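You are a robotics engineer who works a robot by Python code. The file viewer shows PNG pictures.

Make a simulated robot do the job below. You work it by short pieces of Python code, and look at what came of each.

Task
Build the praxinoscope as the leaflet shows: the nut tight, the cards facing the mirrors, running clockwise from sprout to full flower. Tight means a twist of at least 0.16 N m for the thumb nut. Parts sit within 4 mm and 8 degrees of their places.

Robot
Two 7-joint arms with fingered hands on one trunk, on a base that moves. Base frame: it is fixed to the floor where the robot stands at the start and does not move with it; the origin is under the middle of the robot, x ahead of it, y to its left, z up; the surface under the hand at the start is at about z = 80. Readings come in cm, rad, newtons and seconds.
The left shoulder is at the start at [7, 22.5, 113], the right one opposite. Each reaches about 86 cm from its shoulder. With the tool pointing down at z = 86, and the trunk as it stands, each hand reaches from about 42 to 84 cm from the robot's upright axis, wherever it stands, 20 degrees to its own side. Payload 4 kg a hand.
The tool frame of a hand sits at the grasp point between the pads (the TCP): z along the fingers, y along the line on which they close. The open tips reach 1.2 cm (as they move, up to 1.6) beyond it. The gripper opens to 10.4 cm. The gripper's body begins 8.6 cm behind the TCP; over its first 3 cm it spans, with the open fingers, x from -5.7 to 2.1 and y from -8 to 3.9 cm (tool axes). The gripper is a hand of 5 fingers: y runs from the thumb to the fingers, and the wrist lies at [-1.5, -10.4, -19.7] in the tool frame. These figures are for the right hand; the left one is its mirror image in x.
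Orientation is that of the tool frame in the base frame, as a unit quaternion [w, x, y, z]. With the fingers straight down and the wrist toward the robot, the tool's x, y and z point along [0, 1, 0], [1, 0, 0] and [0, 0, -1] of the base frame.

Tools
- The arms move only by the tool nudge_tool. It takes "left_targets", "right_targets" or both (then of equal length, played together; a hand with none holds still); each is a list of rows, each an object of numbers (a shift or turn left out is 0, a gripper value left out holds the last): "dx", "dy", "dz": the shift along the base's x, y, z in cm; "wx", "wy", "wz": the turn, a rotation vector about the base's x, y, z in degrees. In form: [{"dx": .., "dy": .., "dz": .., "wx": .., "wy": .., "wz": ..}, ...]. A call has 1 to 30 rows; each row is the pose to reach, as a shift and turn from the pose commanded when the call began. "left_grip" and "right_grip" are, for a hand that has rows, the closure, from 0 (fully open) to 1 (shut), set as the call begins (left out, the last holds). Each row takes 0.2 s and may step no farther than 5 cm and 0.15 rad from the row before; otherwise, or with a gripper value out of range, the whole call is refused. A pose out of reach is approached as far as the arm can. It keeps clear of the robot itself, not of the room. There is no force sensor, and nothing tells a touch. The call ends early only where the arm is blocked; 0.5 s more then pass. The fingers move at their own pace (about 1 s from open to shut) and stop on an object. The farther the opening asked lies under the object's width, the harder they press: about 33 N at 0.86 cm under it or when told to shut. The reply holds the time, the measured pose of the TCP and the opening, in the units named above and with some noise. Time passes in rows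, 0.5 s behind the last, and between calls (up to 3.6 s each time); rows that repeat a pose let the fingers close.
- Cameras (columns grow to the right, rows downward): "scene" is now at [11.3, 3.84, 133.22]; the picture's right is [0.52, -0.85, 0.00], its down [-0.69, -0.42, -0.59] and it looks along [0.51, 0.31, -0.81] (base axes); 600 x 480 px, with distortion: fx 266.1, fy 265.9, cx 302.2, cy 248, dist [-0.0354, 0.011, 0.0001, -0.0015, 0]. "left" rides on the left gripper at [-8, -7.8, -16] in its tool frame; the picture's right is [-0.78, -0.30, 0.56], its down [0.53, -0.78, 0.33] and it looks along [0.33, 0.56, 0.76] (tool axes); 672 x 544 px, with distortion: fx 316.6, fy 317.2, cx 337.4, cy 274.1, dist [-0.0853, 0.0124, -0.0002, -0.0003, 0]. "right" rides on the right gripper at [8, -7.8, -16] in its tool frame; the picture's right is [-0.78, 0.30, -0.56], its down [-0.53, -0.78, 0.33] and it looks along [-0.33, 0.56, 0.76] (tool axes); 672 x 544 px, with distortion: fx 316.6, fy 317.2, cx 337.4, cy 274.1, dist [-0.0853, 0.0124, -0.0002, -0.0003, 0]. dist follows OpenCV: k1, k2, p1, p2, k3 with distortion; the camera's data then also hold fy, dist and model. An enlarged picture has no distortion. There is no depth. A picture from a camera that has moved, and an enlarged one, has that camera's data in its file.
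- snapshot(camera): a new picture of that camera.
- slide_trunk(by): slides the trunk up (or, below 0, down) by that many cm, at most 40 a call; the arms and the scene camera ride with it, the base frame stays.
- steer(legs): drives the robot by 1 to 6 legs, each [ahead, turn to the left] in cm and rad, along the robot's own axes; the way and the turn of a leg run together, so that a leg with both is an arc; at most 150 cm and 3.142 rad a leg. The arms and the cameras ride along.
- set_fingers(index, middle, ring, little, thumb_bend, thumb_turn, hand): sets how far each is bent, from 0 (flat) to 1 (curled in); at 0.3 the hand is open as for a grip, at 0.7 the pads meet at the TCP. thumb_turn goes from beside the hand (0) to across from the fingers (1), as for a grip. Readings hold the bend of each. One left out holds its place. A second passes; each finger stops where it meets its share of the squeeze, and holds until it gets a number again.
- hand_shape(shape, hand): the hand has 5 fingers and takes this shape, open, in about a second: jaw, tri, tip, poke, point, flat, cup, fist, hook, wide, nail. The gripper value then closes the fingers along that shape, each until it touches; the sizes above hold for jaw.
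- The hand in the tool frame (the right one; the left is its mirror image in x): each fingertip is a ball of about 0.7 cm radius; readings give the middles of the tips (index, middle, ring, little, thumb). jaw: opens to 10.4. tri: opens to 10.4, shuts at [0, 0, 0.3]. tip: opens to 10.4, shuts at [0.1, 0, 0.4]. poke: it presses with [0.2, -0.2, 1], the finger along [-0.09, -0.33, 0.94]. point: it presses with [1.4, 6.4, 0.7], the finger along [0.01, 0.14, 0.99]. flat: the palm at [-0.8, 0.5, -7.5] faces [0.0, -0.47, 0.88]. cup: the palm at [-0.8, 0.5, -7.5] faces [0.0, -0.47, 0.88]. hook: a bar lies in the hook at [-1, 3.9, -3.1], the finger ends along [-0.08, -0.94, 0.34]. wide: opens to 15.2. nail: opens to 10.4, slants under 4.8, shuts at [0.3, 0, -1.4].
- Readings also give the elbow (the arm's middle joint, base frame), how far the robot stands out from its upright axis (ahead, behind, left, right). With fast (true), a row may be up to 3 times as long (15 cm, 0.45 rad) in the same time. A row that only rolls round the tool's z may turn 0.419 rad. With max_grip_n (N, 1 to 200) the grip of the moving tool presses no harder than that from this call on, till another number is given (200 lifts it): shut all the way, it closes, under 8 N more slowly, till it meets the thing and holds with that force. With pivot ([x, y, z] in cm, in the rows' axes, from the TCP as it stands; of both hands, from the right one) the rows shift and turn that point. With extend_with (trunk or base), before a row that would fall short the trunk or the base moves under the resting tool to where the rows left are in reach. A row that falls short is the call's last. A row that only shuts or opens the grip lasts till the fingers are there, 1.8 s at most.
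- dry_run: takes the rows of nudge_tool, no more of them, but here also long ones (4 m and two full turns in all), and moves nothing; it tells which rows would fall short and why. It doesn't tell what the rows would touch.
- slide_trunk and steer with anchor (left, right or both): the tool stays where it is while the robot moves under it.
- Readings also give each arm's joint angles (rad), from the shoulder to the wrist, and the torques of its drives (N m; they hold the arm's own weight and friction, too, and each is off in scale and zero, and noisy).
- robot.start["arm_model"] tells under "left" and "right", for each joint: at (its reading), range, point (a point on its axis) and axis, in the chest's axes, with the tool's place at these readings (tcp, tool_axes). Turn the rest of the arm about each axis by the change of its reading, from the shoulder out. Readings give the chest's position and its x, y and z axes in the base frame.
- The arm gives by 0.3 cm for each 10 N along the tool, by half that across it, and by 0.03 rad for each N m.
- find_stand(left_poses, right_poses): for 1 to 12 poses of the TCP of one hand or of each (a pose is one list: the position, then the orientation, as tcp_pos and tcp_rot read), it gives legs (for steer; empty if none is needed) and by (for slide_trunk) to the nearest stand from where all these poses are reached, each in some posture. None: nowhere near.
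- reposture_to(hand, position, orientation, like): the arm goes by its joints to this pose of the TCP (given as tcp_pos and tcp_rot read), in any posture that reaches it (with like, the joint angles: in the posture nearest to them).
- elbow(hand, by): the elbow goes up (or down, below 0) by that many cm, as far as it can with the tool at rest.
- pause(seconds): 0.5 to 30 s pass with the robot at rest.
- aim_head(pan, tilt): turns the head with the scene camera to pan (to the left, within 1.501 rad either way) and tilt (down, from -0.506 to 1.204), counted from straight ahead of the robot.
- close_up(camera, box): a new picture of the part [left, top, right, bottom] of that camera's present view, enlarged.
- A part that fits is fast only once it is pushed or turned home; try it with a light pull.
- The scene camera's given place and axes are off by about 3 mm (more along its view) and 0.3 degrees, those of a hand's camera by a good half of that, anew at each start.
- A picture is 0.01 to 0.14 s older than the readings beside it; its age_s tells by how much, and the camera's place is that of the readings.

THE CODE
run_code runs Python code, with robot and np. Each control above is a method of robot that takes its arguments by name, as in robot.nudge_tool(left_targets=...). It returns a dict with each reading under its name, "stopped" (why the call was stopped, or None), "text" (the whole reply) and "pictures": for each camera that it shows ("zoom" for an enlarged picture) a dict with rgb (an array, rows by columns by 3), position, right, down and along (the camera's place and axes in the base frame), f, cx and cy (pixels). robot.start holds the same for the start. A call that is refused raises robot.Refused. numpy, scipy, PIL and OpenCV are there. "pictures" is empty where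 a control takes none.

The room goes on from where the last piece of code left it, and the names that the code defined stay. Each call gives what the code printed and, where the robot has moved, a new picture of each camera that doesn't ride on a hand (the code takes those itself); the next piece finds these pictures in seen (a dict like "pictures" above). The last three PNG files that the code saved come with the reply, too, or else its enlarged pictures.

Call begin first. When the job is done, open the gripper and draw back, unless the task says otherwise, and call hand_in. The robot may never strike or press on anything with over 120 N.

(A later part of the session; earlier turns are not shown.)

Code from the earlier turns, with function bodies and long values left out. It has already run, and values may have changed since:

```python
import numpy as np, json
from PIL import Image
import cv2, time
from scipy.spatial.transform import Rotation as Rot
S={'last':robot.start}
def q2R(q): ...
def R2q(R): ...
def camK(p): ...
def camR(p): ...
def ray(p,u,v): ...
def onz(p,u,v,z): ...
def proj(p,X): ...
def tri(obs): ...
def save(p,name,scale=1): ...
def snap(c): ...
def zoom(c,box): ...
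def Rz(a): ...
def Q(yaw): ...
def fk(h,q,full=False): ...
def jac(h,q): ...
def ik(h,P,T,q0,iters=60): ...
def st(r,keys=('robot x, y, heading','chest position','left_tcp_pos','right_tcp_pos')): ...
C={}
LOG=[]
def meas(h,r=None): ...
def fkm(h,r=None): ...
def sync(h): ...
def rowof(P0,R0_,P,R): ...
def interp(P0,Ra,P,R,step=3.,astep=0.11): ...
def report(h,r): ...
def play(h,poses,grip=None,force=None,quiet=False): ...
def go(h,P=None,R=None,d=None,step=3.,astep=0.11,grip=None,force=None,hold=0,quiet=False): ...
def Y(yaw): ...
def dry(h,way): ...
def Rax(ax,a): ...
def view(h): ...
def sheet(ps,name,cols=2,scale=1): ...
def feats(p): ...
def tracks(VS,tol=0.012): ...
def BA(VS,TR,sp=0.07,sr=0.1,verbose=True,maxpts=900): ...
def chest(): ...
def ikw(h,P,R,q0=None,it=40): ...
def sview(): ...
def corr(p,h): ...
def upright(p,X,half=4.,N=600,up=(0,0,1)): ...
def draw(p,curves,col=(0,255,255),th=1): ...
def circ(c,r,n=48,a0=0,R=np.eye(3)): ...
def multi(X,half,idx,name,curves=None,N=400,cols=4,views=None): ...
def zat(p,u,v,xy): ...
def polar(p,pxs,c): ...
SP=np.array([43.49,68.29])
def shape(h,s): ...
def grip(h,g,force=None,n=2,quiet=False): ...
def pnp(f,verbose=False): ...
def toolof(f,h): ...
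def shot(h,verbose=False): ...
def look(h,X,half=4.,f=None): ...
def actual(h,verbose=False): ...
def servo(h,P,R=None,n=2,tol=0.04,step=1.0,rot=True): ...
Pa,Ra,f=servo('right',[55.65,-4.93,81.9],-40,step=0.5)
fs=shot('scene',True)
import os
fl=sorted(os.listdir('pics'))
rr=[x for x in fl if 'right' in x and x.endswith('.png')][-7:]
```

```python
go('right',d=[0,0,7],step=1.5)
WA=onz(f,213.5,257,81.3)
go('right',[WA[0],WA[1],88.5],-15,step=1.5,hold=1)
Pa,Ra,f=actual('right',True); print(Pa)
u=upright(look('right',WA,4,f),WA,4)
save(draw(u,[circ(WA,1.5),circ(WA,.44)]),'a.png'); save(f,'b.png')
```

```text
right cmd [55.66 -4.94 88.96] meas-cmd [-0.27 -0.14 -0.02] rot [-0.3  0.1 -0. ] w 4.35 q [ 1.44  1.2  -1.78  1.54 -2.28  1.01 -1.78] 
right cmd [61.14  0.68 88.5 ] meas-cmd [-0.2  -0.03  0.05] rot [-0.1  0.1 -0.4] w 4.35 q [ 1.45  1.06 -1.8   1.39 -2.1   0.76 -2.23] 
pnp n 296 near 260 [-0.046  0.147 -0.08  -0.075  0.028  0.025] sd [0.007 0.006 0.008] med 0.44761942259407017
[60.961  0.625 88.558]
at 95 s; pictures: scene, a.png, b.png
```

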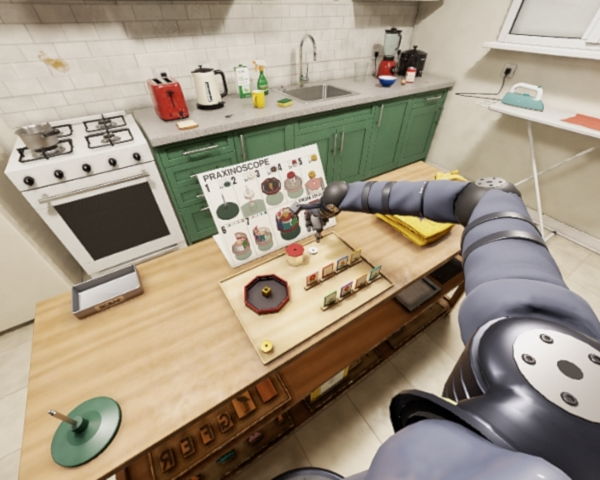

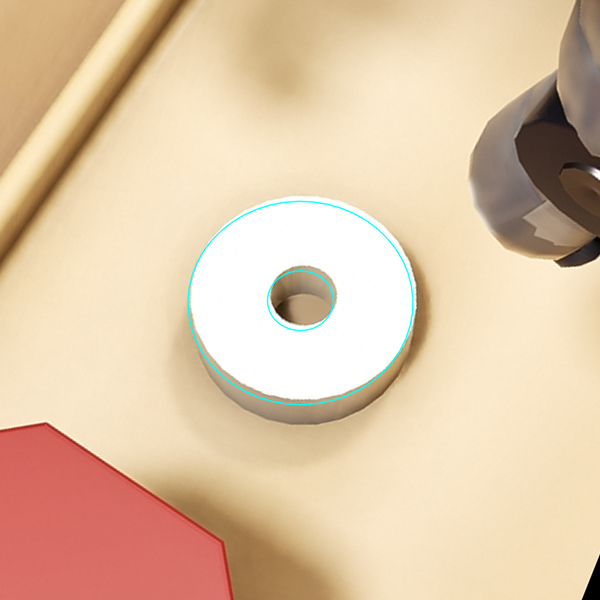

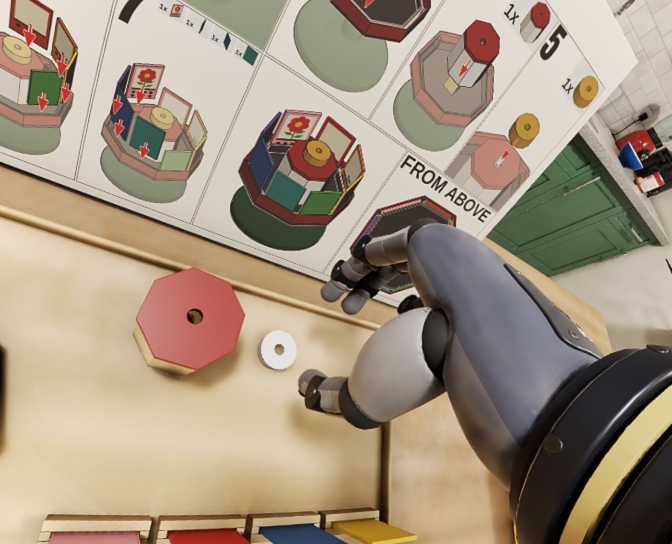

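```python
uA=u
ims=[]
for z in [86,84,82.6,81.85]:
    Pa,Ra,f=servo('right',[WA[0]-0.05,WA[1]-0.03,z],-15,n=1,step=0.6)
    u=upright(look('right',WA,4,f),WA,4); ims.append(draw(u,[circ(WA,1.5),circ(WA,.44)]))
    c=u['rgb'][300,220]
    if c.min()<200: print('moved?',c); break
sheet(ims,'a.png',2)
```

```text
servo right at [61.1   0.68 85.92] err [-0.01 -0.02  0.08] [ 0.1 -0.1 -0.2] cmd-act [0.17 0.03 0.01] meas [61.17  0.61 86.09] w 4.35
servo right at [61.11  0.8  83.94] err [-0.02 -0.15  0.06] [-0.3  0.2 -0.3] cmd-act [ 0.15 -0.11  0.07] meas [61.17  0.88 84.05] w 4.35
servo right at [61.18  0.47 82.56] err [-0.08  0.18  0.04] [ 0.1 -0.   0.3] cmd-act [0.06 0.07 0.11] meas [61.2   0.35 82.58] w 4.35
servo right at [61.17  0.74 81.82] err [-0.07 -0.09  0.03] [ 0.1  0.1 -0.2] cmd-act [-0.01 -0.02  0.14] meas [61.03  0.66 81.84] w 4.35
at 100 s; pictures: scene, a.png
```

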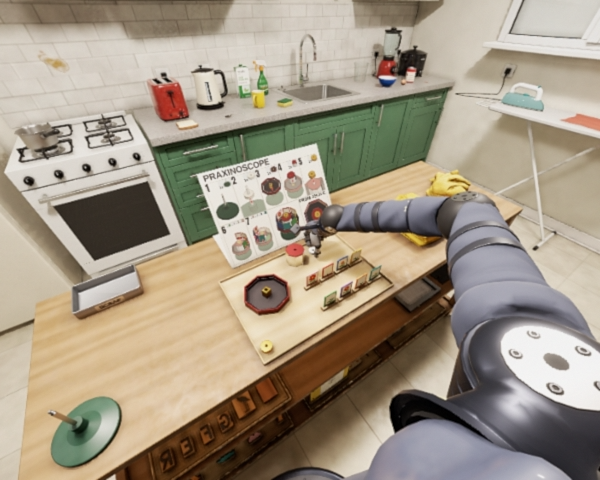

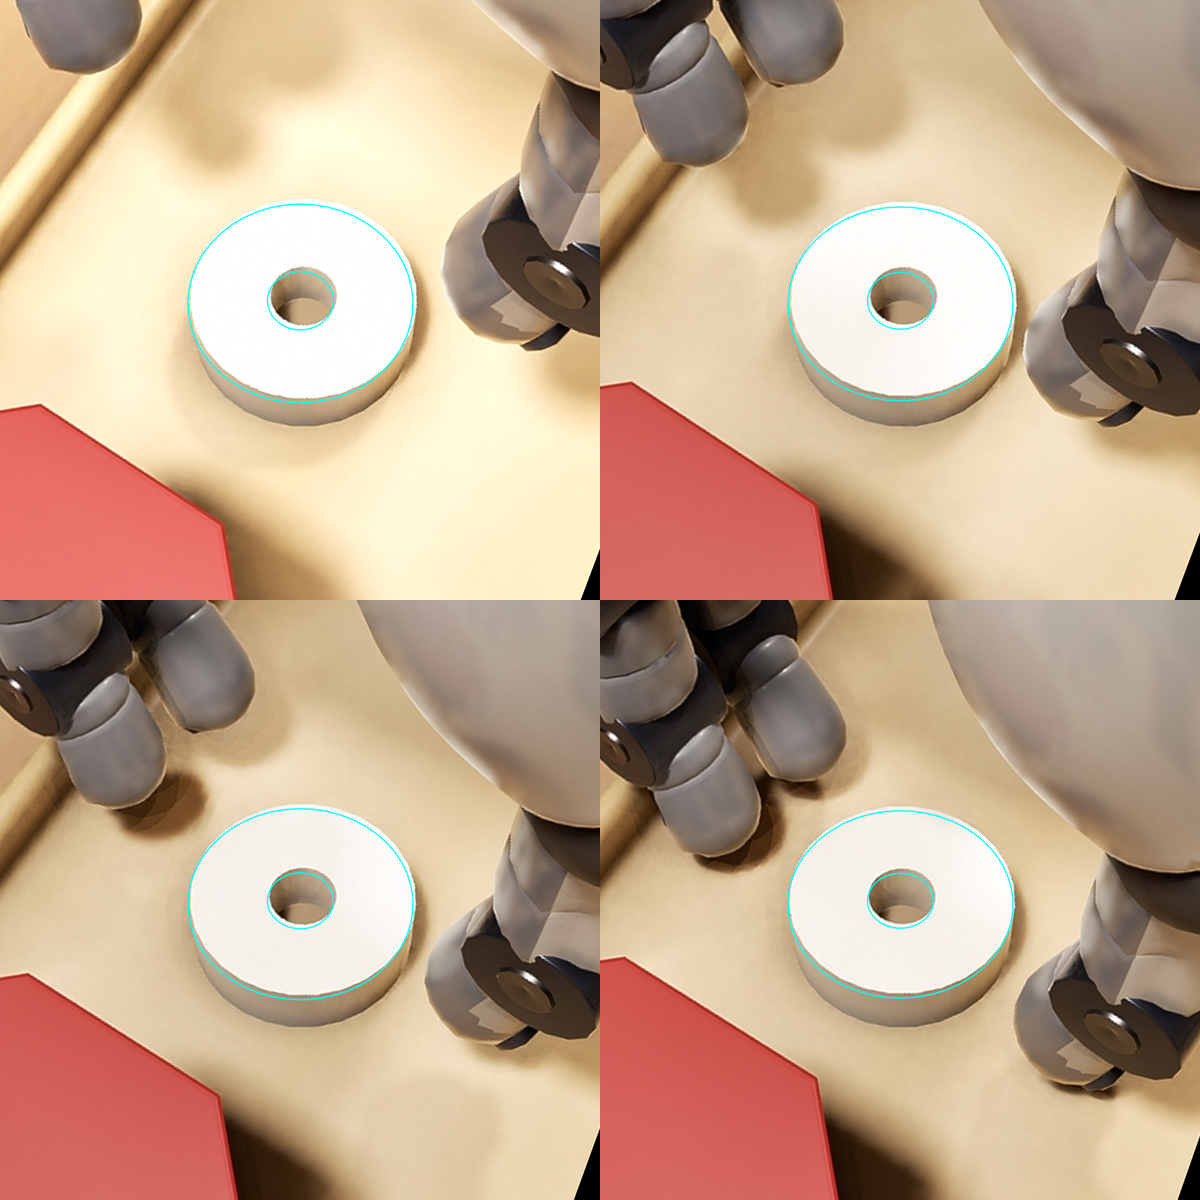

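```python
go('right',d=[0,0,-0.25],hold=1)
Pa,Ra,f=actual('right');print(Pa)
grip('right',1.0,force=7,n=6)
Pa,Ra,f=actual('right');print(Pa)
u1=upright(look('right',WA,4,f),WA,4)
go('right',d=[0,0,3],step=0.6,hold=1)
Pa,Ra,f=actual('right');print(Pa,S['last']['right_fingertips'])
X=Pa+[0,0,-0.3];u2=upright(look('right',X,4,f),X,4)
sheet([u1,u2],'a.png')
```

```text
right cmd [61.16  0.72 81.71] meas-cmd [-0.09 -0.07  0.01] rot [-0.1 -0.   0.1] w 4.35 q [ 1.31  0.99 -1.81  1.27 -2.17  0.62 -2.16] 
[61.017  0.727 81.708]
grip 1.0 w 2.09 bend [0.63, 0.63, 1.0, 1.0, 0.59, 1.0] tips [[1.01, 1.68, 0.39], [-0.94, 1.62, 0.4], [-2.51, -0.5, -6.52], [-3.76, -0.61, -7.04], [0.05, -2.17, 0.38]]
[61.009  0.732 81.722]
right cmd [61.16  0.72 84.71] meas-cmd [ 0.02  0.03 -0.09] rot [-0.1 -0.   0.1] w 2.22 q [ 1.36  1.02 -1.79  1.32 -2.14  0.68 -2.2 ] 
[61.181  0.763 84.646] [[0.86, 1.46, 0.4], [-0.94, 1.62, 0.4], [-2.5, -0.38, -6.44], [-3.65, -0.49, -7.01], [0.01, -2.11, 0.29]]
at 104 s; pictures: scene, a.png
```

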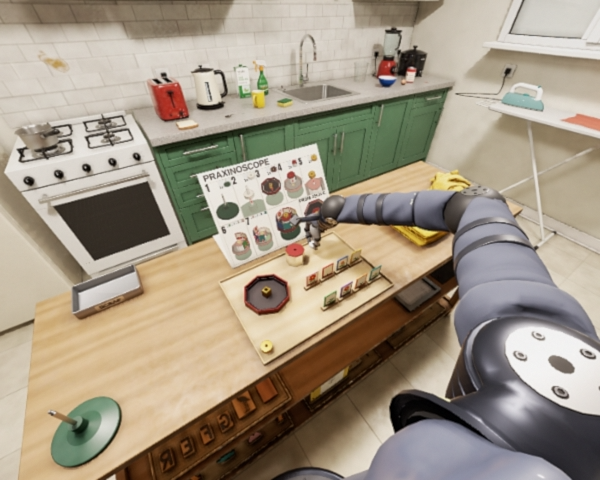

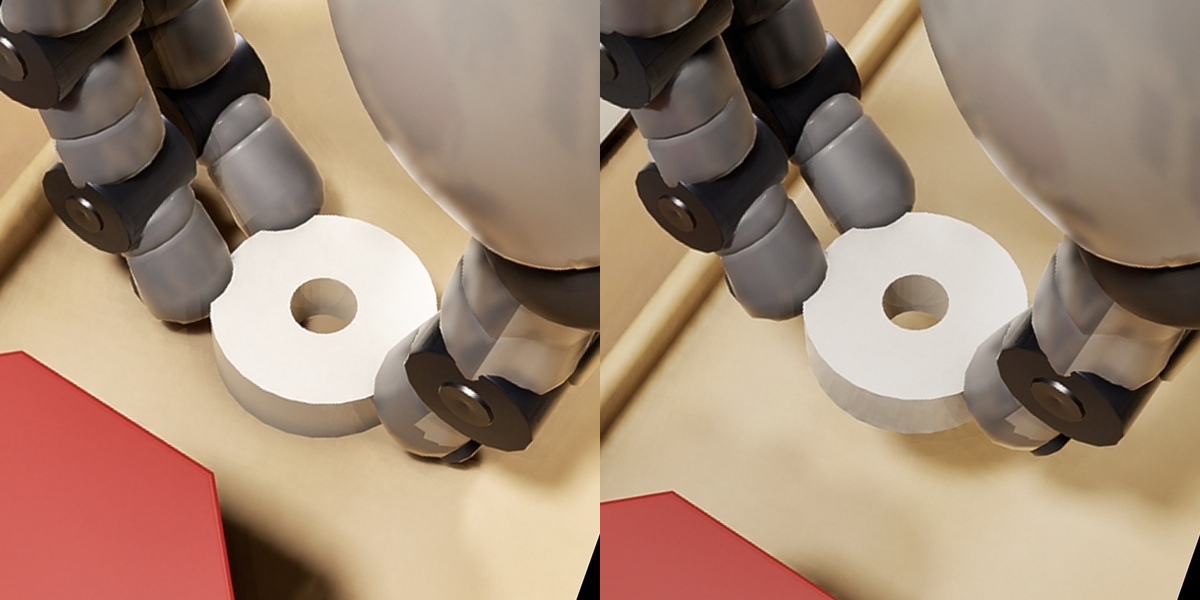

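```python
go('right',[57,2,97],-10,step=2,quiet=True)
go('right',[48,40,100],10,quiet=True)
go('right',[44,62,98],35,quiet=True)
go('right',[SP[0],SP[1],94.6],35,step=1.5,hold=1)
r=robot.aim_head(pan=0.5,tilt=0.85);S['last']=r
def three(X,half,cams=('left','right','scene'),N=600):
    global F
    F={h:shot(h) for h in cams}
    return [upright(look(h,X,half,F[h]),X,half,N) for h in cams]
X=np.r_[SP,93.2];U=three(X,3.2)
TIP=np.r_[SP,92.45]
sheet([draw(u,[circ(TIP,.24),[TIP]]) for u in U],'a.png',3)
print(toolof(F['right'],'right')[0])
```

```text
right cmd [43.49 68.29 94.6 ] meas-cmd [-0.17  0.07  0.09] rot [-0.2  0.1 -0.2] w 2.2 q [ 1.46 -0.19 -1.63  1.44 -2.26  1.22 -1.98] 
[43.497 68.396 94.609]
at 115 s; pictures: scene, a.png
```

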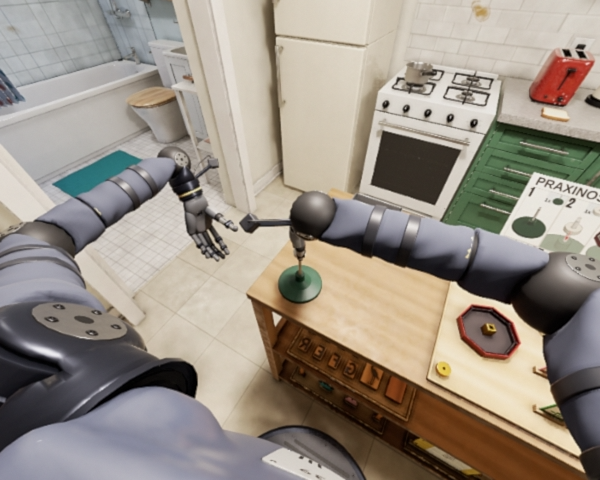

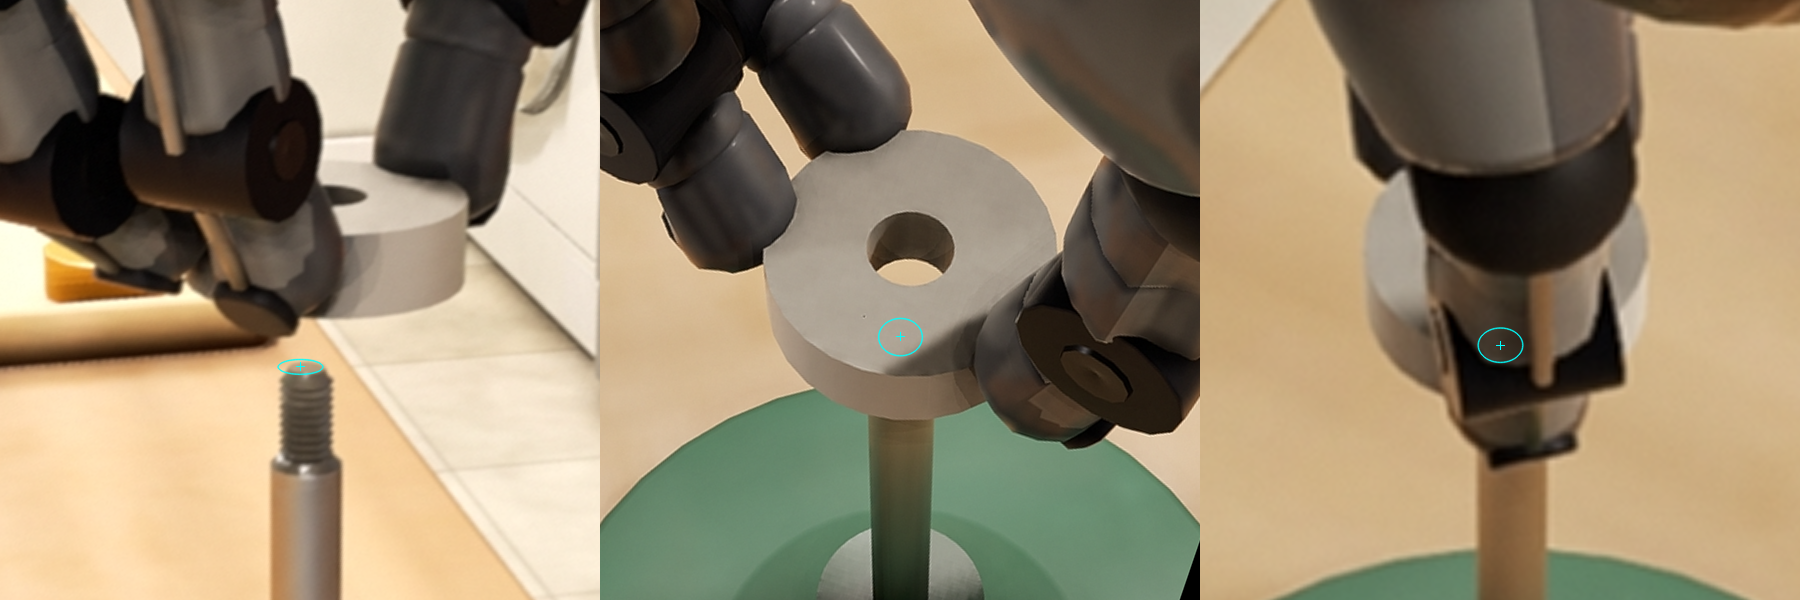

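```python
def lat(U,pairs,X):
    A=[];b=[]
    for u,pr in zip(U,pairs):
        if pr is None: continue
        d=(np.array(X)-u['position'])@u['along']; A.append(u['right'][:2]); b.append((pr[0]-pr[1])*d/u['f'])
    A=np.array(A);b=np.array(b); x=np.linalg.lstsq(A,b,rcond=None)[0]; print('offset',x,'res',A@x-b); return x
o=lat(U,[(327,306.5),(311,301.5),(306.5,312.5)],np.r_[SP,94.1])
print(tri([(U[0],327,193),(U[1],311,248)]))
go('right',d=[-o[0],-o[1],-0.7],step=0.4,hold=1)
X=np.r_[SP,92.6];U=three(X,3.2)
sheet(U,'a.png',3)
```

```text
offset [-0.231 -0.055] res [-0.005  0.005 -0.007]
(array([43.248, 68.243, 94.402]), [0.07404556977651328, 0.07404556977649973])
right cmd [43.72 68.34 93.9 ] meas-cmd [ 0.04 -0.04  0.04] rot [-0.2 -0.  -0.3] w 2.2 q [ 1.45 -0.19 -1.65  1.42 -2.27  1.2  -1.98]
at 116 s; pictures: scene, a.png
```

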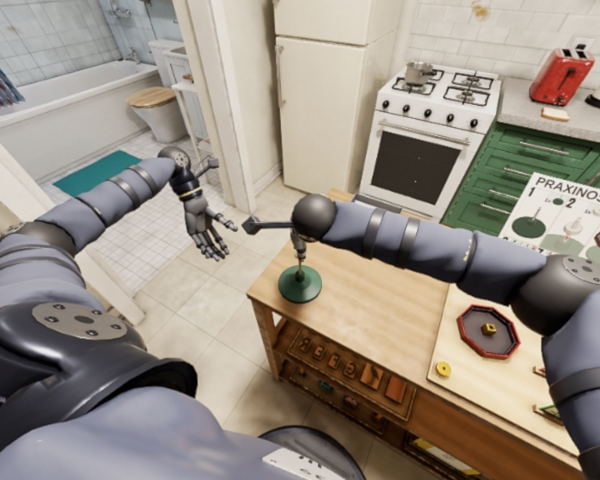

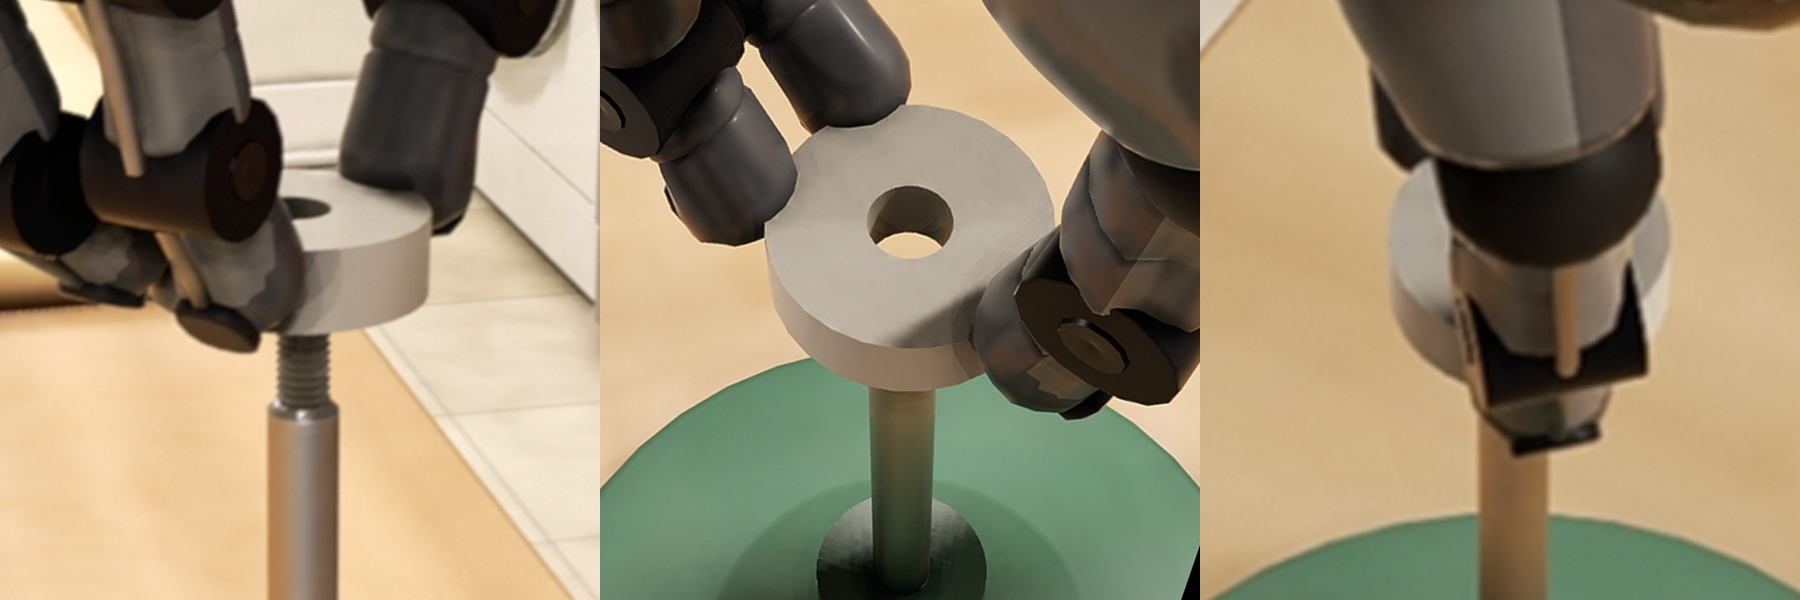

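```python
def gray(u): return cv2.cvtColor(np.asarray(u['rgb']).astype(np.uint8),cv2.COLOR_RGB2GRAY).astype(np.float32)
def tm(ref,cur,box,m=70):
    x0,y0,x1,y1=box; t=gray(ref)[y0:y1,x0:x1]; g=gray(cur); X0=max(0,x0-m);Y0=max(0,y0-m)
    s=cv2.matchTemplate(g[Y0:y1+m,X0:x1+m],t,cv2.TM_CCOEFF_NORMED); _,mx,_,(i,j)=cv2.minMaxLoc(s)
    def sub(a,b,c): return 0.5*(a-c)/(a-2*b+c)
    di=sub(*s[j,i-1:i+2]) if 0<i<s.shape[1]-1 else 0; dj=sub(*s[j-1:j+2,i]) if 0<j<s.shape[0]-1 else 0
    return X0+i+di-x0,Y0+j+dj-y0,mx
U0=U; F0=dict(F); X0=X.copy()
def track():
    Us=[upright(look(h,X0,3.2,F0[h]),X0,3.2) for h in ['left','scene']]
    a=tm(U0[0],Us[0],(190,170,425,260)); a0=tm(U0[0],Us[0],(255,395,350,460),30)
    b=tm(U0[2],Us[1],(240,250,440,420)); b0=tm(U0[2],Us[1],(180,500,450,570),20)
    A=np.array([U0[0]['right'],U0[0]['down'],U0[2]['right'],U0[2]['down']]); y=np.array([a[0]-a0[0],a[1]-a0[1],b[0]-b0[0],b[1]-b0[1]])/93.75
    return np.linalg.lstsq(A[:3],y[:3],rcond=None)[0],np.round([a0[0],a0[1],b0[0],b0[1]],1)
c0=C['right'][0].copy()
for d in [(0,0,0),(0,0,0),(0,0,0.2),(0,0,0),(-0.1,0,0),(-0.1,0,0),(0,0.1,0),(0,0,0),(0.1,0,0),(0,-0.1,0),(0,0,-0.2),(0,0,0)]:
    go('right',d=d,hold=1,quiet=True); t,b=track(); print(d,np.round(C['right'][0]-c0,2),np.round(t,2),'err',np.round(t-(C['right'][0]-c0),2),b,np.round(meas('right')[0]-C['right'][0],2))
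```

```text
(0, 0, 0) [0. 0. 0.] [-0.01  0.01 -0.01] err [-0.01  0.01 -0.01] [ 0.5 -0.3 -0.1  0. ] [ 0.02 -0.03  0.03]
(0, 0, 0) [0. 0. 0.] [-0.02  0.01 -0.  ] err [-0.02  0.01 -0.  ] [ 0.6 -0.1 -0.1  0.1] [ 0.02 -0.02  0.04]
(0, 0, 0.2) [0.  0.  0.2] [-0.1   0.    0.19] err [-0.1   0.   -0.01] [ 0.8 -0.3 -0.   0.2] [-0.1  -0.02  0.03]
(0, 0, 0) [0.  0.  0.2] [-0.09 -0.01  0.18] err [-0.09 -0.01 -0.02] [ 0.6 -0.2 -0.1  0.1] [-0.08 -0.03  0.02]
(-0.1, 0, 0) [-0.1  0.   0.2] [-0.17 -0.02  0.17] err [-0.07 -0.02 -0.03] [ 0.7 -0.2 -0.1  0.1] [-0.12 -0.1  -0.03]
(-0.1, 0, 0) [-0.2  0.   0.2] [-0.25 -0.05  0.13] err [-0.05 -0.05 -0.07] [ 0.6 -0.2 -0.1  0.2] [ 0.13 -0.    0.04]
(0, 0.1, 0) [-0.2  0.1  0.2] [-0.28  0.06  0.1 ] err [-0.08 -0.04 -0.1 ] [ 0.3 -0.9  0.3  0.2] [-0.06 -0.    0.  ]
(0, 0, 0) [-0.2  0.1  0.2] [-0.3   0.06  0.1 ] err [-0.1  -0.04 -0.1 ] [ 0.4 -0.5 -0.   0.1] [-0.07 -0.    0.01]
(0.1, 0, 0) [-0.1  0.1  0.2] [-0.14  0.06  0.19] err [-0.04 -0.04 -0.01] [ 0.5 -0.1 -0.1  0.1] [ 0.07 -0.15  0.06]
(0, -0.1, 0) [-0.1  0.   0.2] [-0.16 -0.05  0.17] err [-0.06 -0.05 -0.03] [ 0.5 -0.4  0.2  0.1] [0.09 0.04 0.01]
(0, 0, -0.2) [-0.1  0.   0. ] [-0.15 -0.06 -0.02] err [-0.05 -0.06 -0.02] [ 0.8 -0.  -0.3  0. ] [-0.12 -0.04  0.  ]
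(0, 0, 0) [-0.1  0.   0. ] [-0.16 -0.05 -0.02] err [-0.06 -0.05 -0.02] [ 0.7 -0.1 -0.2  0.1] [-0.13 -0.03  0.  ]
at 122 s; pictures: scene, 224_zoom.png, 226_zoom.png, 227_zoom.png
```

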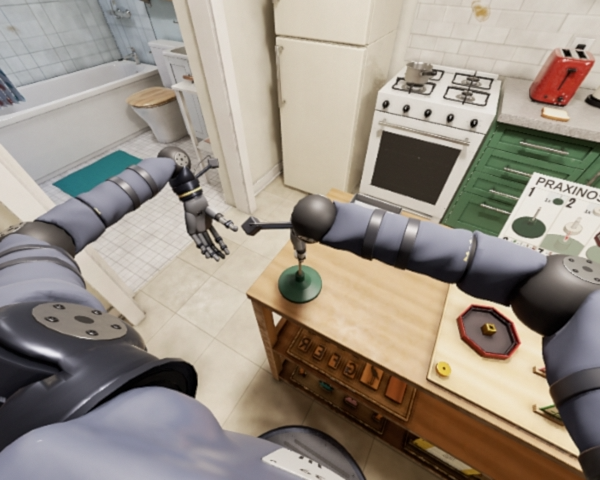

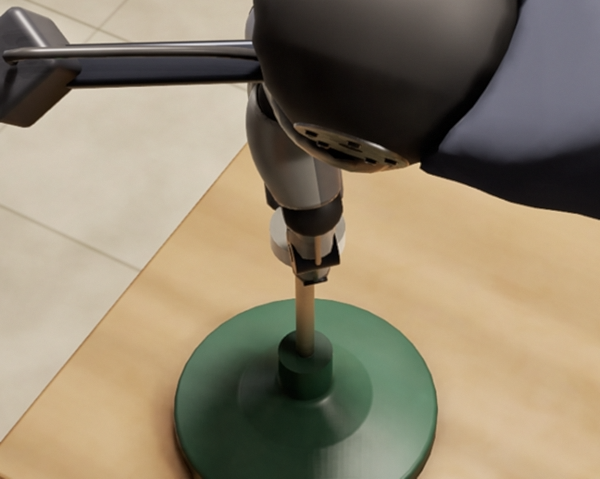

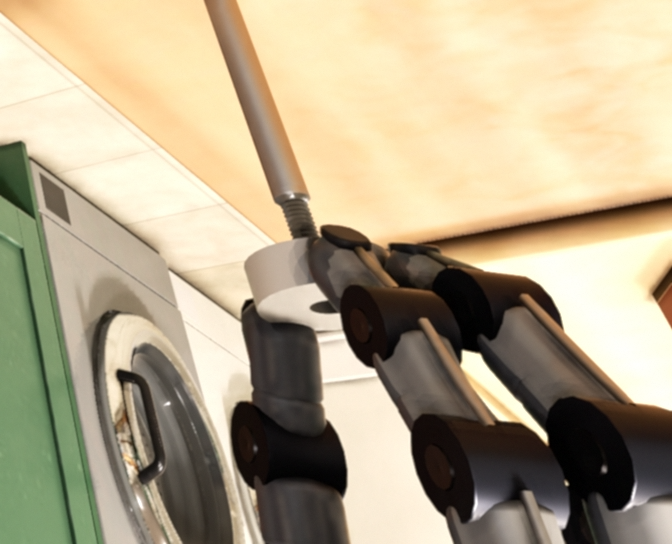

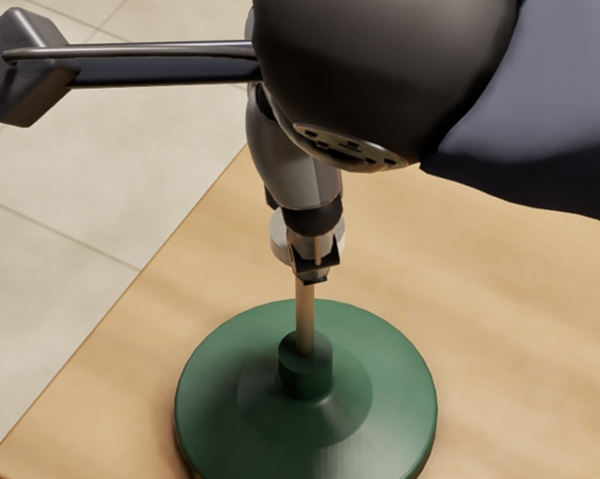

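```python
class Tracker:
    def __init__(s,X0,half,F0,U0,boxes):
        s.X0=np.array(X0);s.half=half;s.F0=dict(F0);s.U0=dict(U0);s.boxes=boxes;s.D=np.zeros(3)
    def __call__(s,pred):
        X=s.X0+pred; obs=[]; s.U=[]; sc=[]
        for h,box in s.boxes.items():
            u=upright(look(h,X,s.half,s.F0[h]),X,s.half); s.U.append(u)
            a=tm(s.U0[h],u,box,45); obs.append((u,300+a[0],300+a[1])); sc.append(round(a[2],2))
        Xn,e=tri(obs); s.D=Xn-s.X0; s.sc=sc; return s.D
T=Tracker(X0+[0,0,1],3.2,F0,{'left':upright(U0[0],X0+[0,0,1],3.2),'scene':upright(U0[2],X0+[0,0,1],3.2)},{'left':(190,260,425,350),'scene':(240,310,440,480)})
def descend(T,goal,dzs,gain=0.8,h='right'):
    for dz in dzs:
        e=np.array(goal)-T.D[:2]; d=np.r_[gain*e,dz]
        if np.linalg.norm(e)>0.12: d[2]=0
        go(h,d=d,step=0.25,hold=1,quiet=True); pred=T.D+d; T(pred)
        print('d',np.round(d,2),'D',np.round(T.D,2),'miss',np.round(T.D-pred,2),'lat err',np.round(T.D[:2]-goal,2),T.sc,'tq',S['last'][h+'_joint torques'][:4])
        if T.D[2]-pred[2]>0.16: print('held up?');break
print(T(np.array([-.16,-.05,0])))
descend(T,[-0.15,0.09],[0,-0.25,-0.3,-0.3,-0.3])
U=three(np.r_[SP,92],3.2); sheet(U,'a.png',3)
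```

```text
[-0.174 -0.056 -0.021]
d [0.02 0.12 0.  ] D [-0.17 -0.05 -0.02] miss [-0.02 -0.11  0.  ] lat err [-0.02 -0.14] [0.99, 0.99] tq [14.76, -1.17, 7.39, 0.82]
d [0.02 0.11 0.  ] D [-0.16  0.13  0.05] miss [-0.01  0.06  0.07] lat err [-0.01  0.04] [0.99, 0.99] tq [15.12, -1.04, 7.42, 0.44]
d [ 0.01 -0.03 -0.3 ] D [-0.09  0.11 -0.31] miss [ 0.06  0.01 -0.06] lat err [0.06 0.02] [0.99, 0.99] tq [14.83, -0.08, 7.38, 0.41]
d [-0.04 -0.01 -0.3 ] D [-0.28  0.15 -0.61] miss [-0.14  0.06 -0.  ] lat err [-0.13  0.06] [0.98, 0.98] tq [15.52, -0.97, 7.04, -0.07]
d [ 0.1  -0.05  0.  ] D [-0.09  0.13 -0.64] miss [ 0.08  0.03 -0.03] lat err [0.06 0.04] [0.98, 0.98] tq [15.06, -1.01, 7.89, 0.71]
at 125 s; pictures: scene, a.png
```

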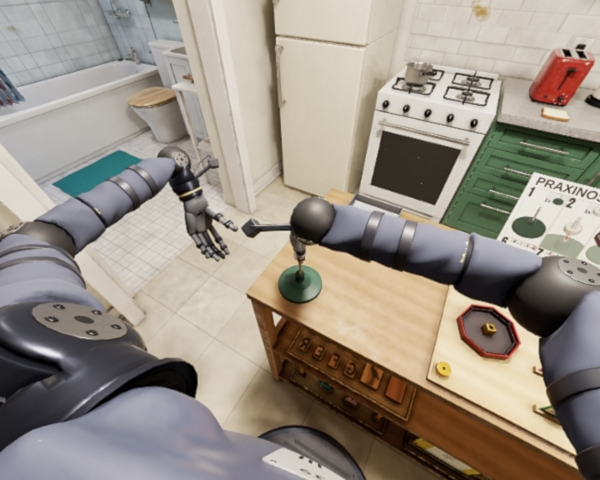

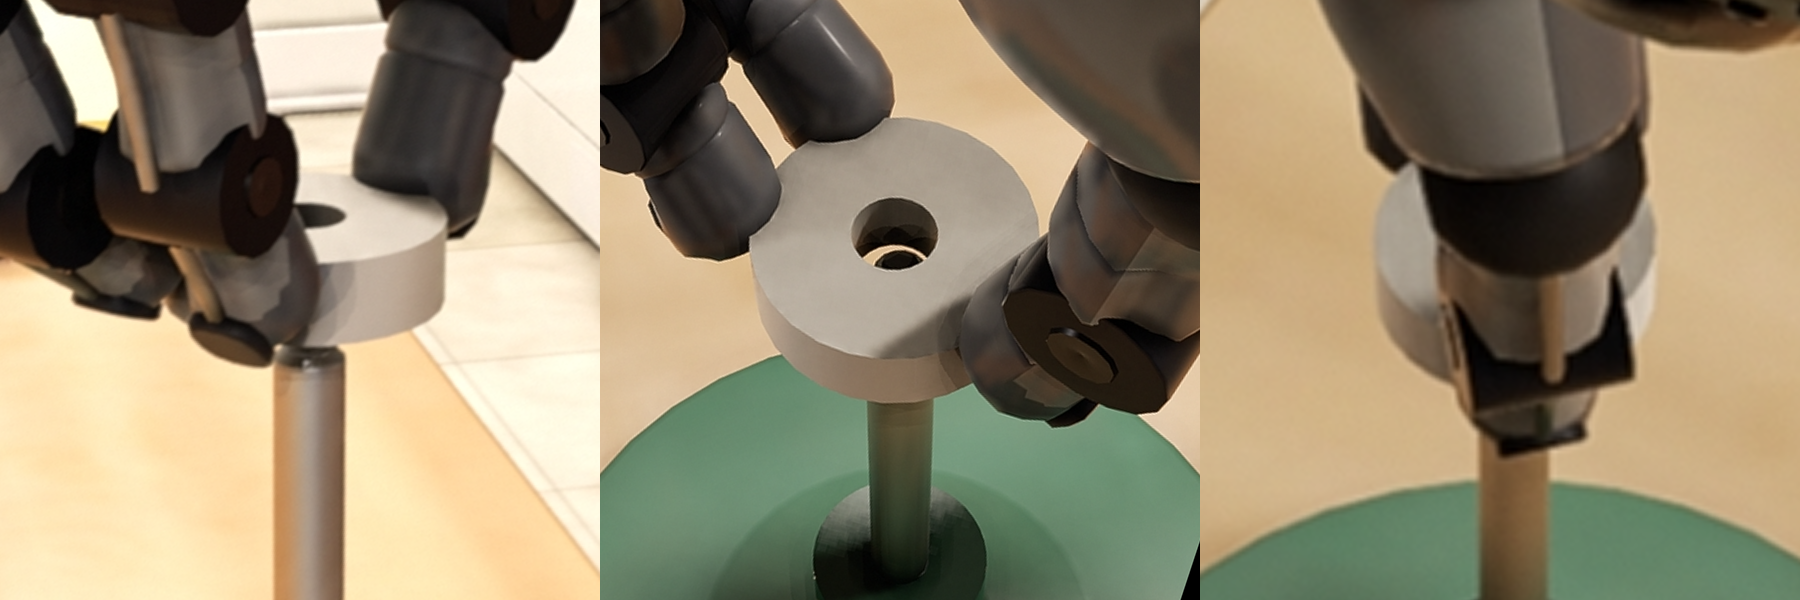

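```python
def descend(T,goal,dzs,gain=0.45,h='right',lim=0.15,up=0.18):
    for dz in dzs:
        e=np.array(goal)-T.D[:2]; d=np.r_[gain*e,dz]
        if np.linalg.norm(e)>lim: d[2]=0
        go(h,d=d,step=0.25,hold=1,quiet=True); pred=T.D+d; T(pred)
        print('d',np.round(d,2),'D',np.round(T.D,2),'miss',np.round(T.D-pred,2),'lat err',np.round(T.D[:2]-goal,2),T.sc,'tq',S['last'][h+'_joint torques'][:4])
        if T.D[2]-pred[2]>up: print('held up?');break
descend(T,[-0.15,0.09],[-0.3,-0.3,-0.25,-0.25,-0.25])
U=three(np.r_[SP,91],3.2); sheet(U,'a.png',3)
```

```text
d [-0.03 -0.02 -0.3 ] D [-0.14  0.17 -0.94] miss [-0.03  0.05 -0.  ] lat err [0.01 0.08] [0.97, 0.98] tq [15.27, -0.72, 7.74, 0.48]
d [-0.   -0.03 -0.3 ] D [-0.14  0.15 -1.22] miss [0.   0.01 0.02] lat err [0.01 0.06] [0.96, 0.99] tq [14.92, -0.6, 7.42, 0.74]
d [-0.   -0.02 -0.25] D [-0.14  0.08 -1.52] miss [ 0.01 -0.04 -0.05] lat err [ 0.01 -0.01] [0.91, 0.99] tq [16.0, -0.59, 8.07, 0.61]
d [-0.01  0.01 -0.25] D [-0.15  0.1  -1.76] miss [-0.01  0.02  0.01] lat err [-0.    0.01] [0.87, 0.97] tq [15.01, -1.66, 7.39, 0.7]
d [ 0.   -0.01 -0.25] D [-0.23  0.11 -1.96] miss [-0.08  0.02  0.05] lat err [-0.08  0.02] [0.88, 0.94] tq [15.31, -0.78, 7.46, 1.04]
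at 129 s; pictures: scene, a.png
```

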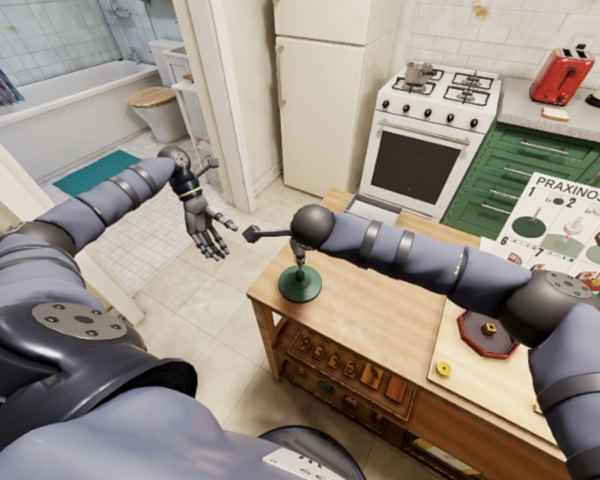

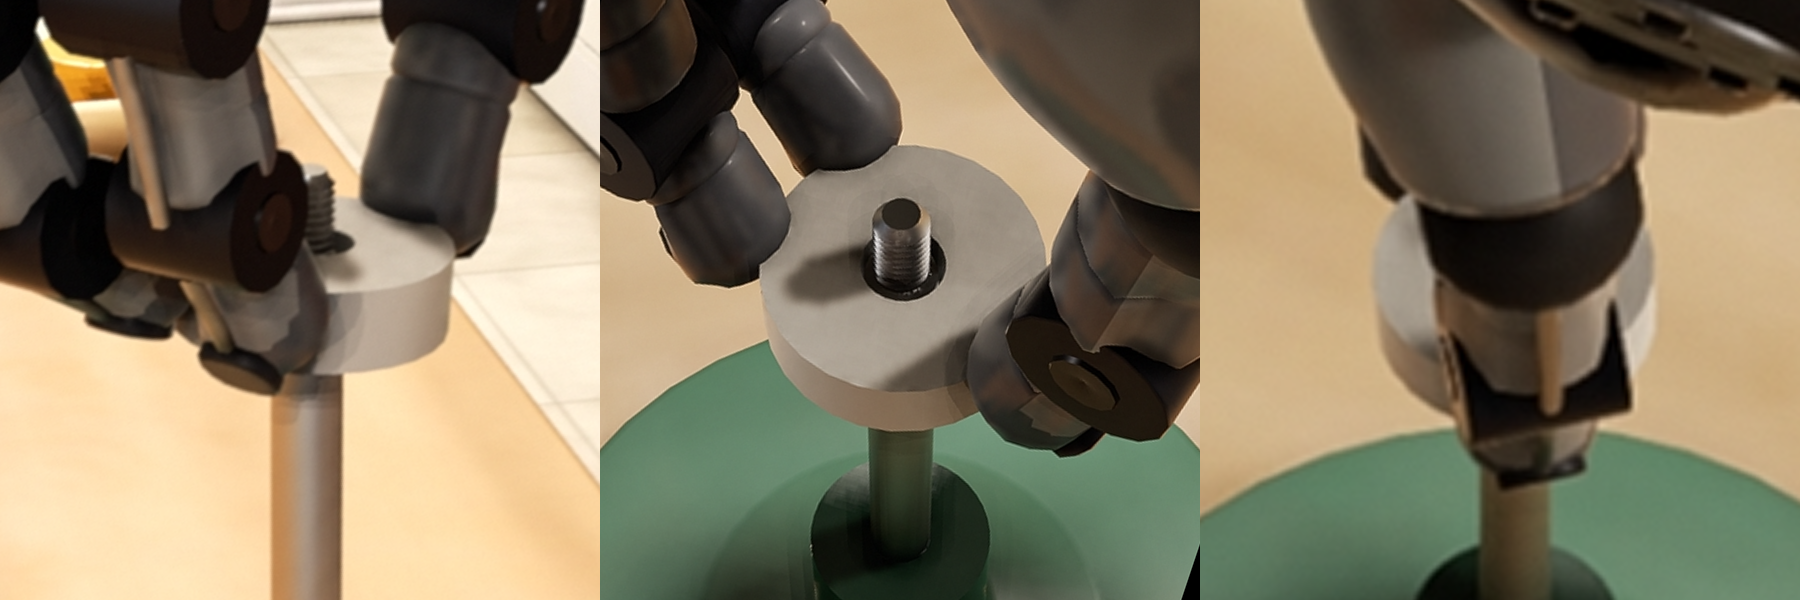

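```python
go('right',d=[0.03,0,-3.5],step=0.4,hold=1)
U=three(np.r_[SP,89],6); sheet([draw(u,[[TIP],circ(np.r_[SP,85.03],1.2)]) for u in U],'a.png',3)
```

```text
right cmd [43.72 68.4  88.45] meas-cmd [-0.03 -0.02  0.08] rot [-0.1  0.1 -0.2] w 2.13 q [ 1.31 -0.19 -1.67  1.37 -2.39  1.16 -1.99]
at 131 s; pictures: scene, a.png
```

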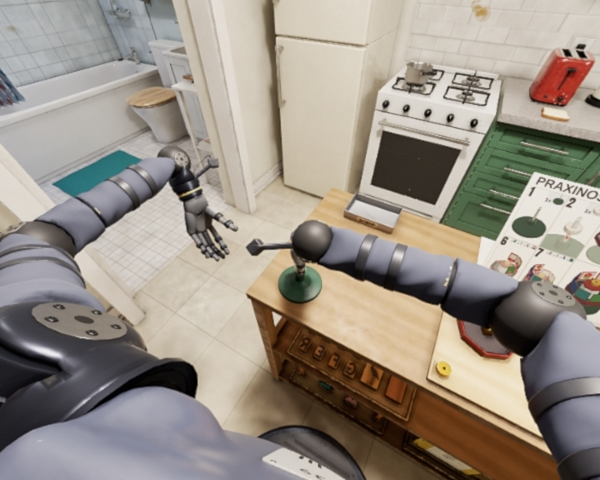

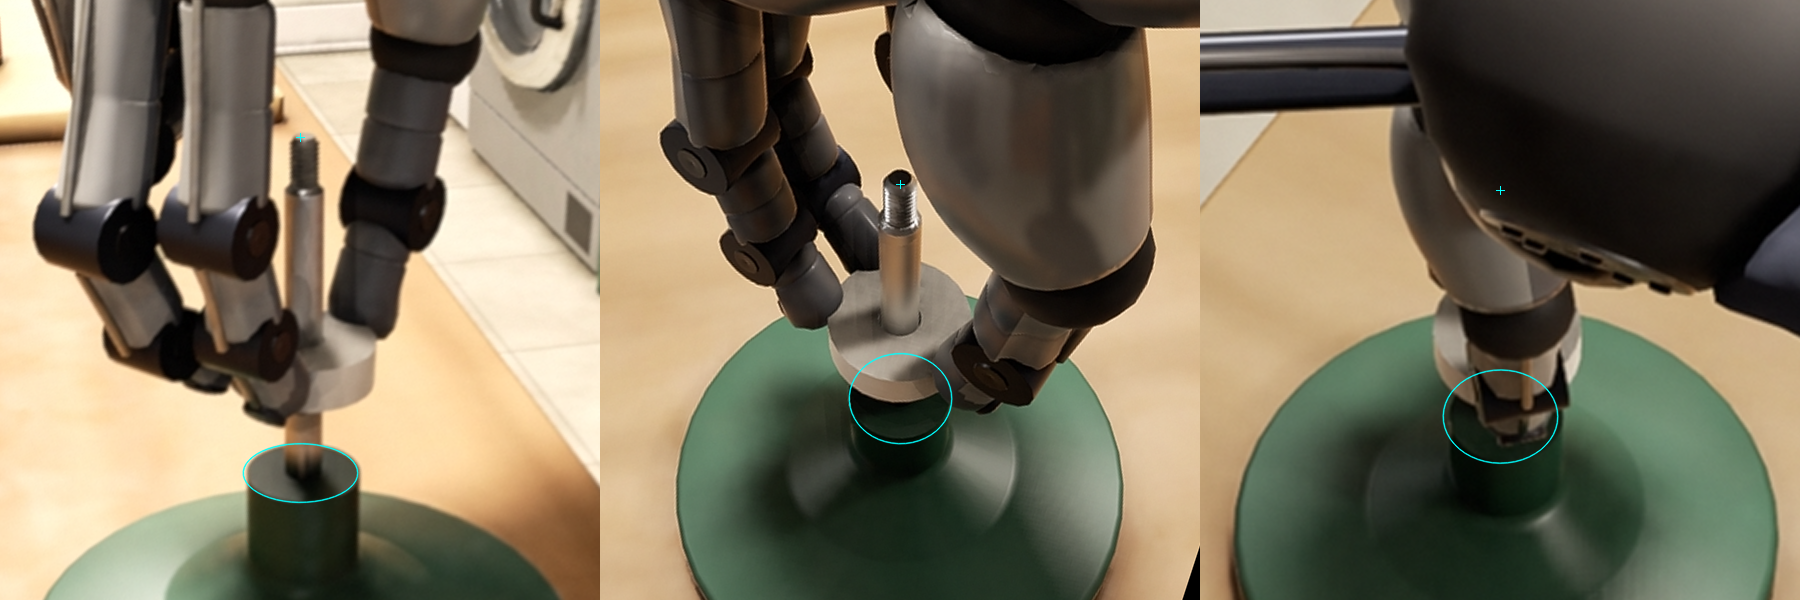

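```python
go('right',d=[0,0,-1.9],step=0.3,hold=1)
U1=three(np.r_[SP,87],4,('left',))
grip('right',0.55,n=4)
U2=three(np.r_[SP,87],4,('left','right'))
go('right',d=[0,0,11],step=1.5,hold=1)
sheet(U1+U2,'a.png',3)
```

```text
right cmd [43.72 68.4  86.55] meas-cmd [ 0.07  0.1  -0.04] rot [-0.1  0.1 -0.2] w 2.27 q [ 1.24 -0.19 -1.65  1.35 -2.46  1.16 -2.02] 
grip 0.55 w 4.63 bend [0.52, 0.52, 0.95, 0.96, 0.52, 1.0] tips [[0.87, 2.97, 0.41], [-0.83, 3.09, 0.44], [-2.47, -0.67, -5.63], [-3.69, -0.76, -6.2], [0.06, -3.24, 0.24]]
right cmd [43.72 68.4  97.55] meas-cmd [-0.17 -0.07  0.02] rot [-0.2 -0.  -0.3] w 4.63 q [ 1.44 -0.18 -1.53  1.45 -2.27  1.3  -2.04]
at 136 s; pictures: scene, a.png
```

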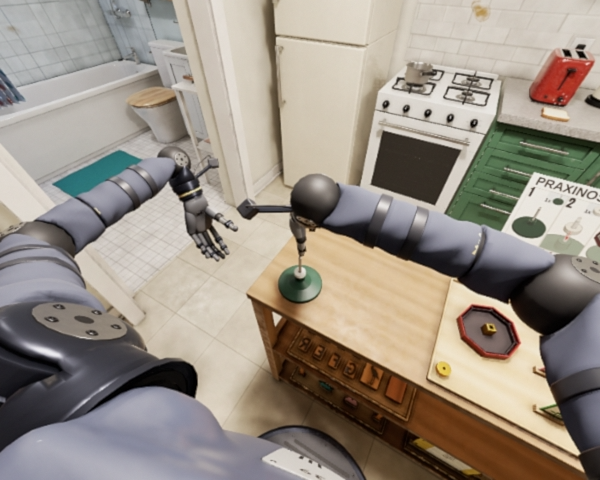

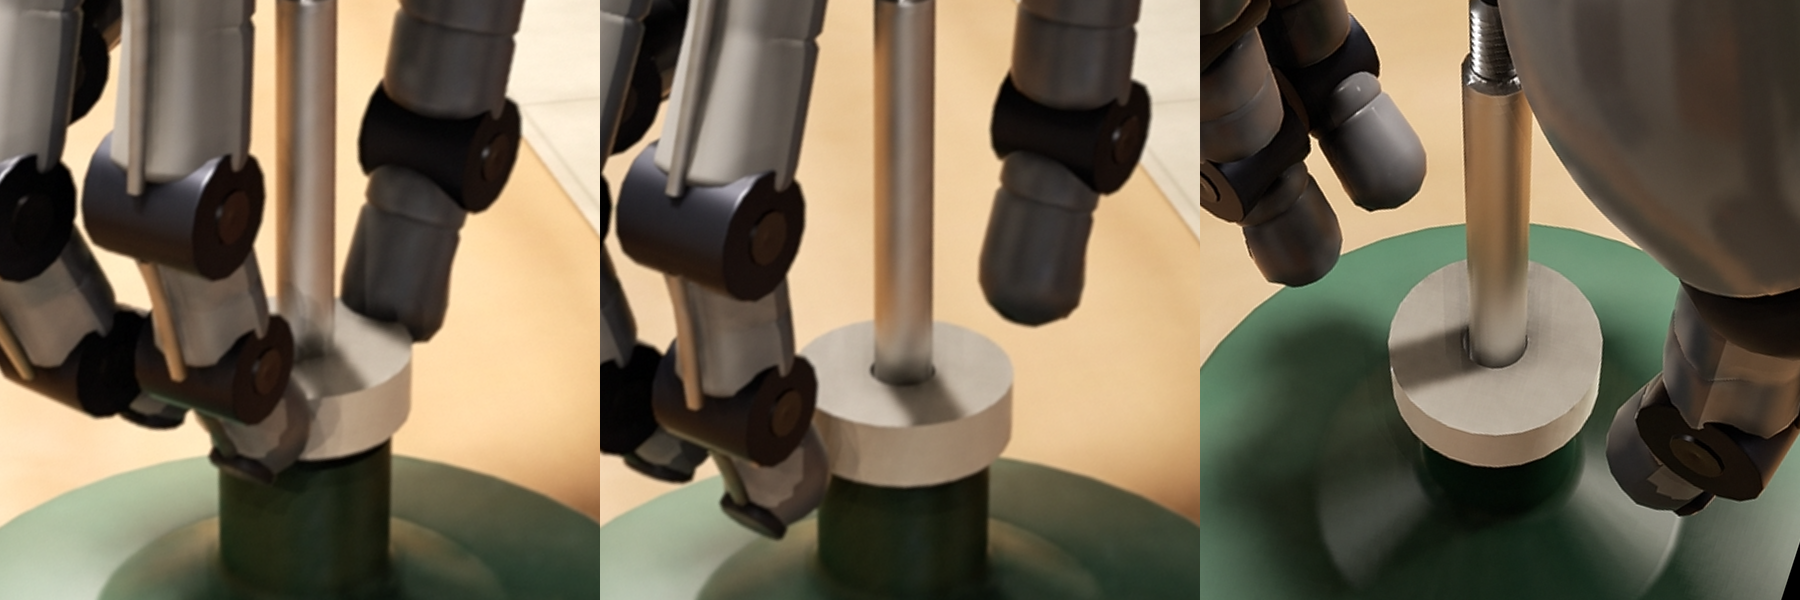

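```python
go('right',[48,45,100],20,quiet=True)
shape('right','tip'); grip('right',0.63)
HB=np.array([53.45,22.38,83.28])
go('right',[HB[0],HB[1],90],20.2,hold=1)
Pa,Ra,f=servo('right',[HB[0],HB[1],86],20.2,n=1,step=0.8)
def octa(c,r,a0): return circ(c,r,8,a0)
def sq(c,s,a0): return circ(c,s/np.sqrt(2),4,a0+45)
u=upright(look('right',HB-[0,0,1],8,f),HB-[0,0,1],8,800); u2=upright(look('right',HB,3,f),HB,3,800)
cv=[sq(HB,2,20.2),sq(HB,.85,20.2),octa(HB-[0,0,1],6.9,20.2+22.5),sq(HB-[0,0,2.4],2,20.2)]
sheet([draw(u,cv),draw(u2,cv)],'a.png')
```

```text
grip 0.63 w 3.8 bend [0.55, 0.93, 0.95, 0.96, 0.55, 1.0] tips [[-0.05, 2.56, 0.42], [-0.86, -0.38, -4.77], [-2.47, -0.67, -5.63], [-3.69, -0.76, -6.2], [-0.01, -2.69, 0.25]]
right cmd [53.45 22.38 90.  ] meas-cmd [-0.06 -0.46 -0.09] rot [0.  0.3 0. ] w 3.77 q [ 1.29  1.02 -1.54  1.87 -2.17  0.88 -2.45] 
servo right at [53.35 22.69 86.05] err [ 0.1  -0.31 -0.05] [-0.2  0.2 -0.1] cmd-act [ 0.22  0.06 -0.01] meas [53.46 22.76 86.07] w 3.77
at 146 s; pictures: scene, a.png
```

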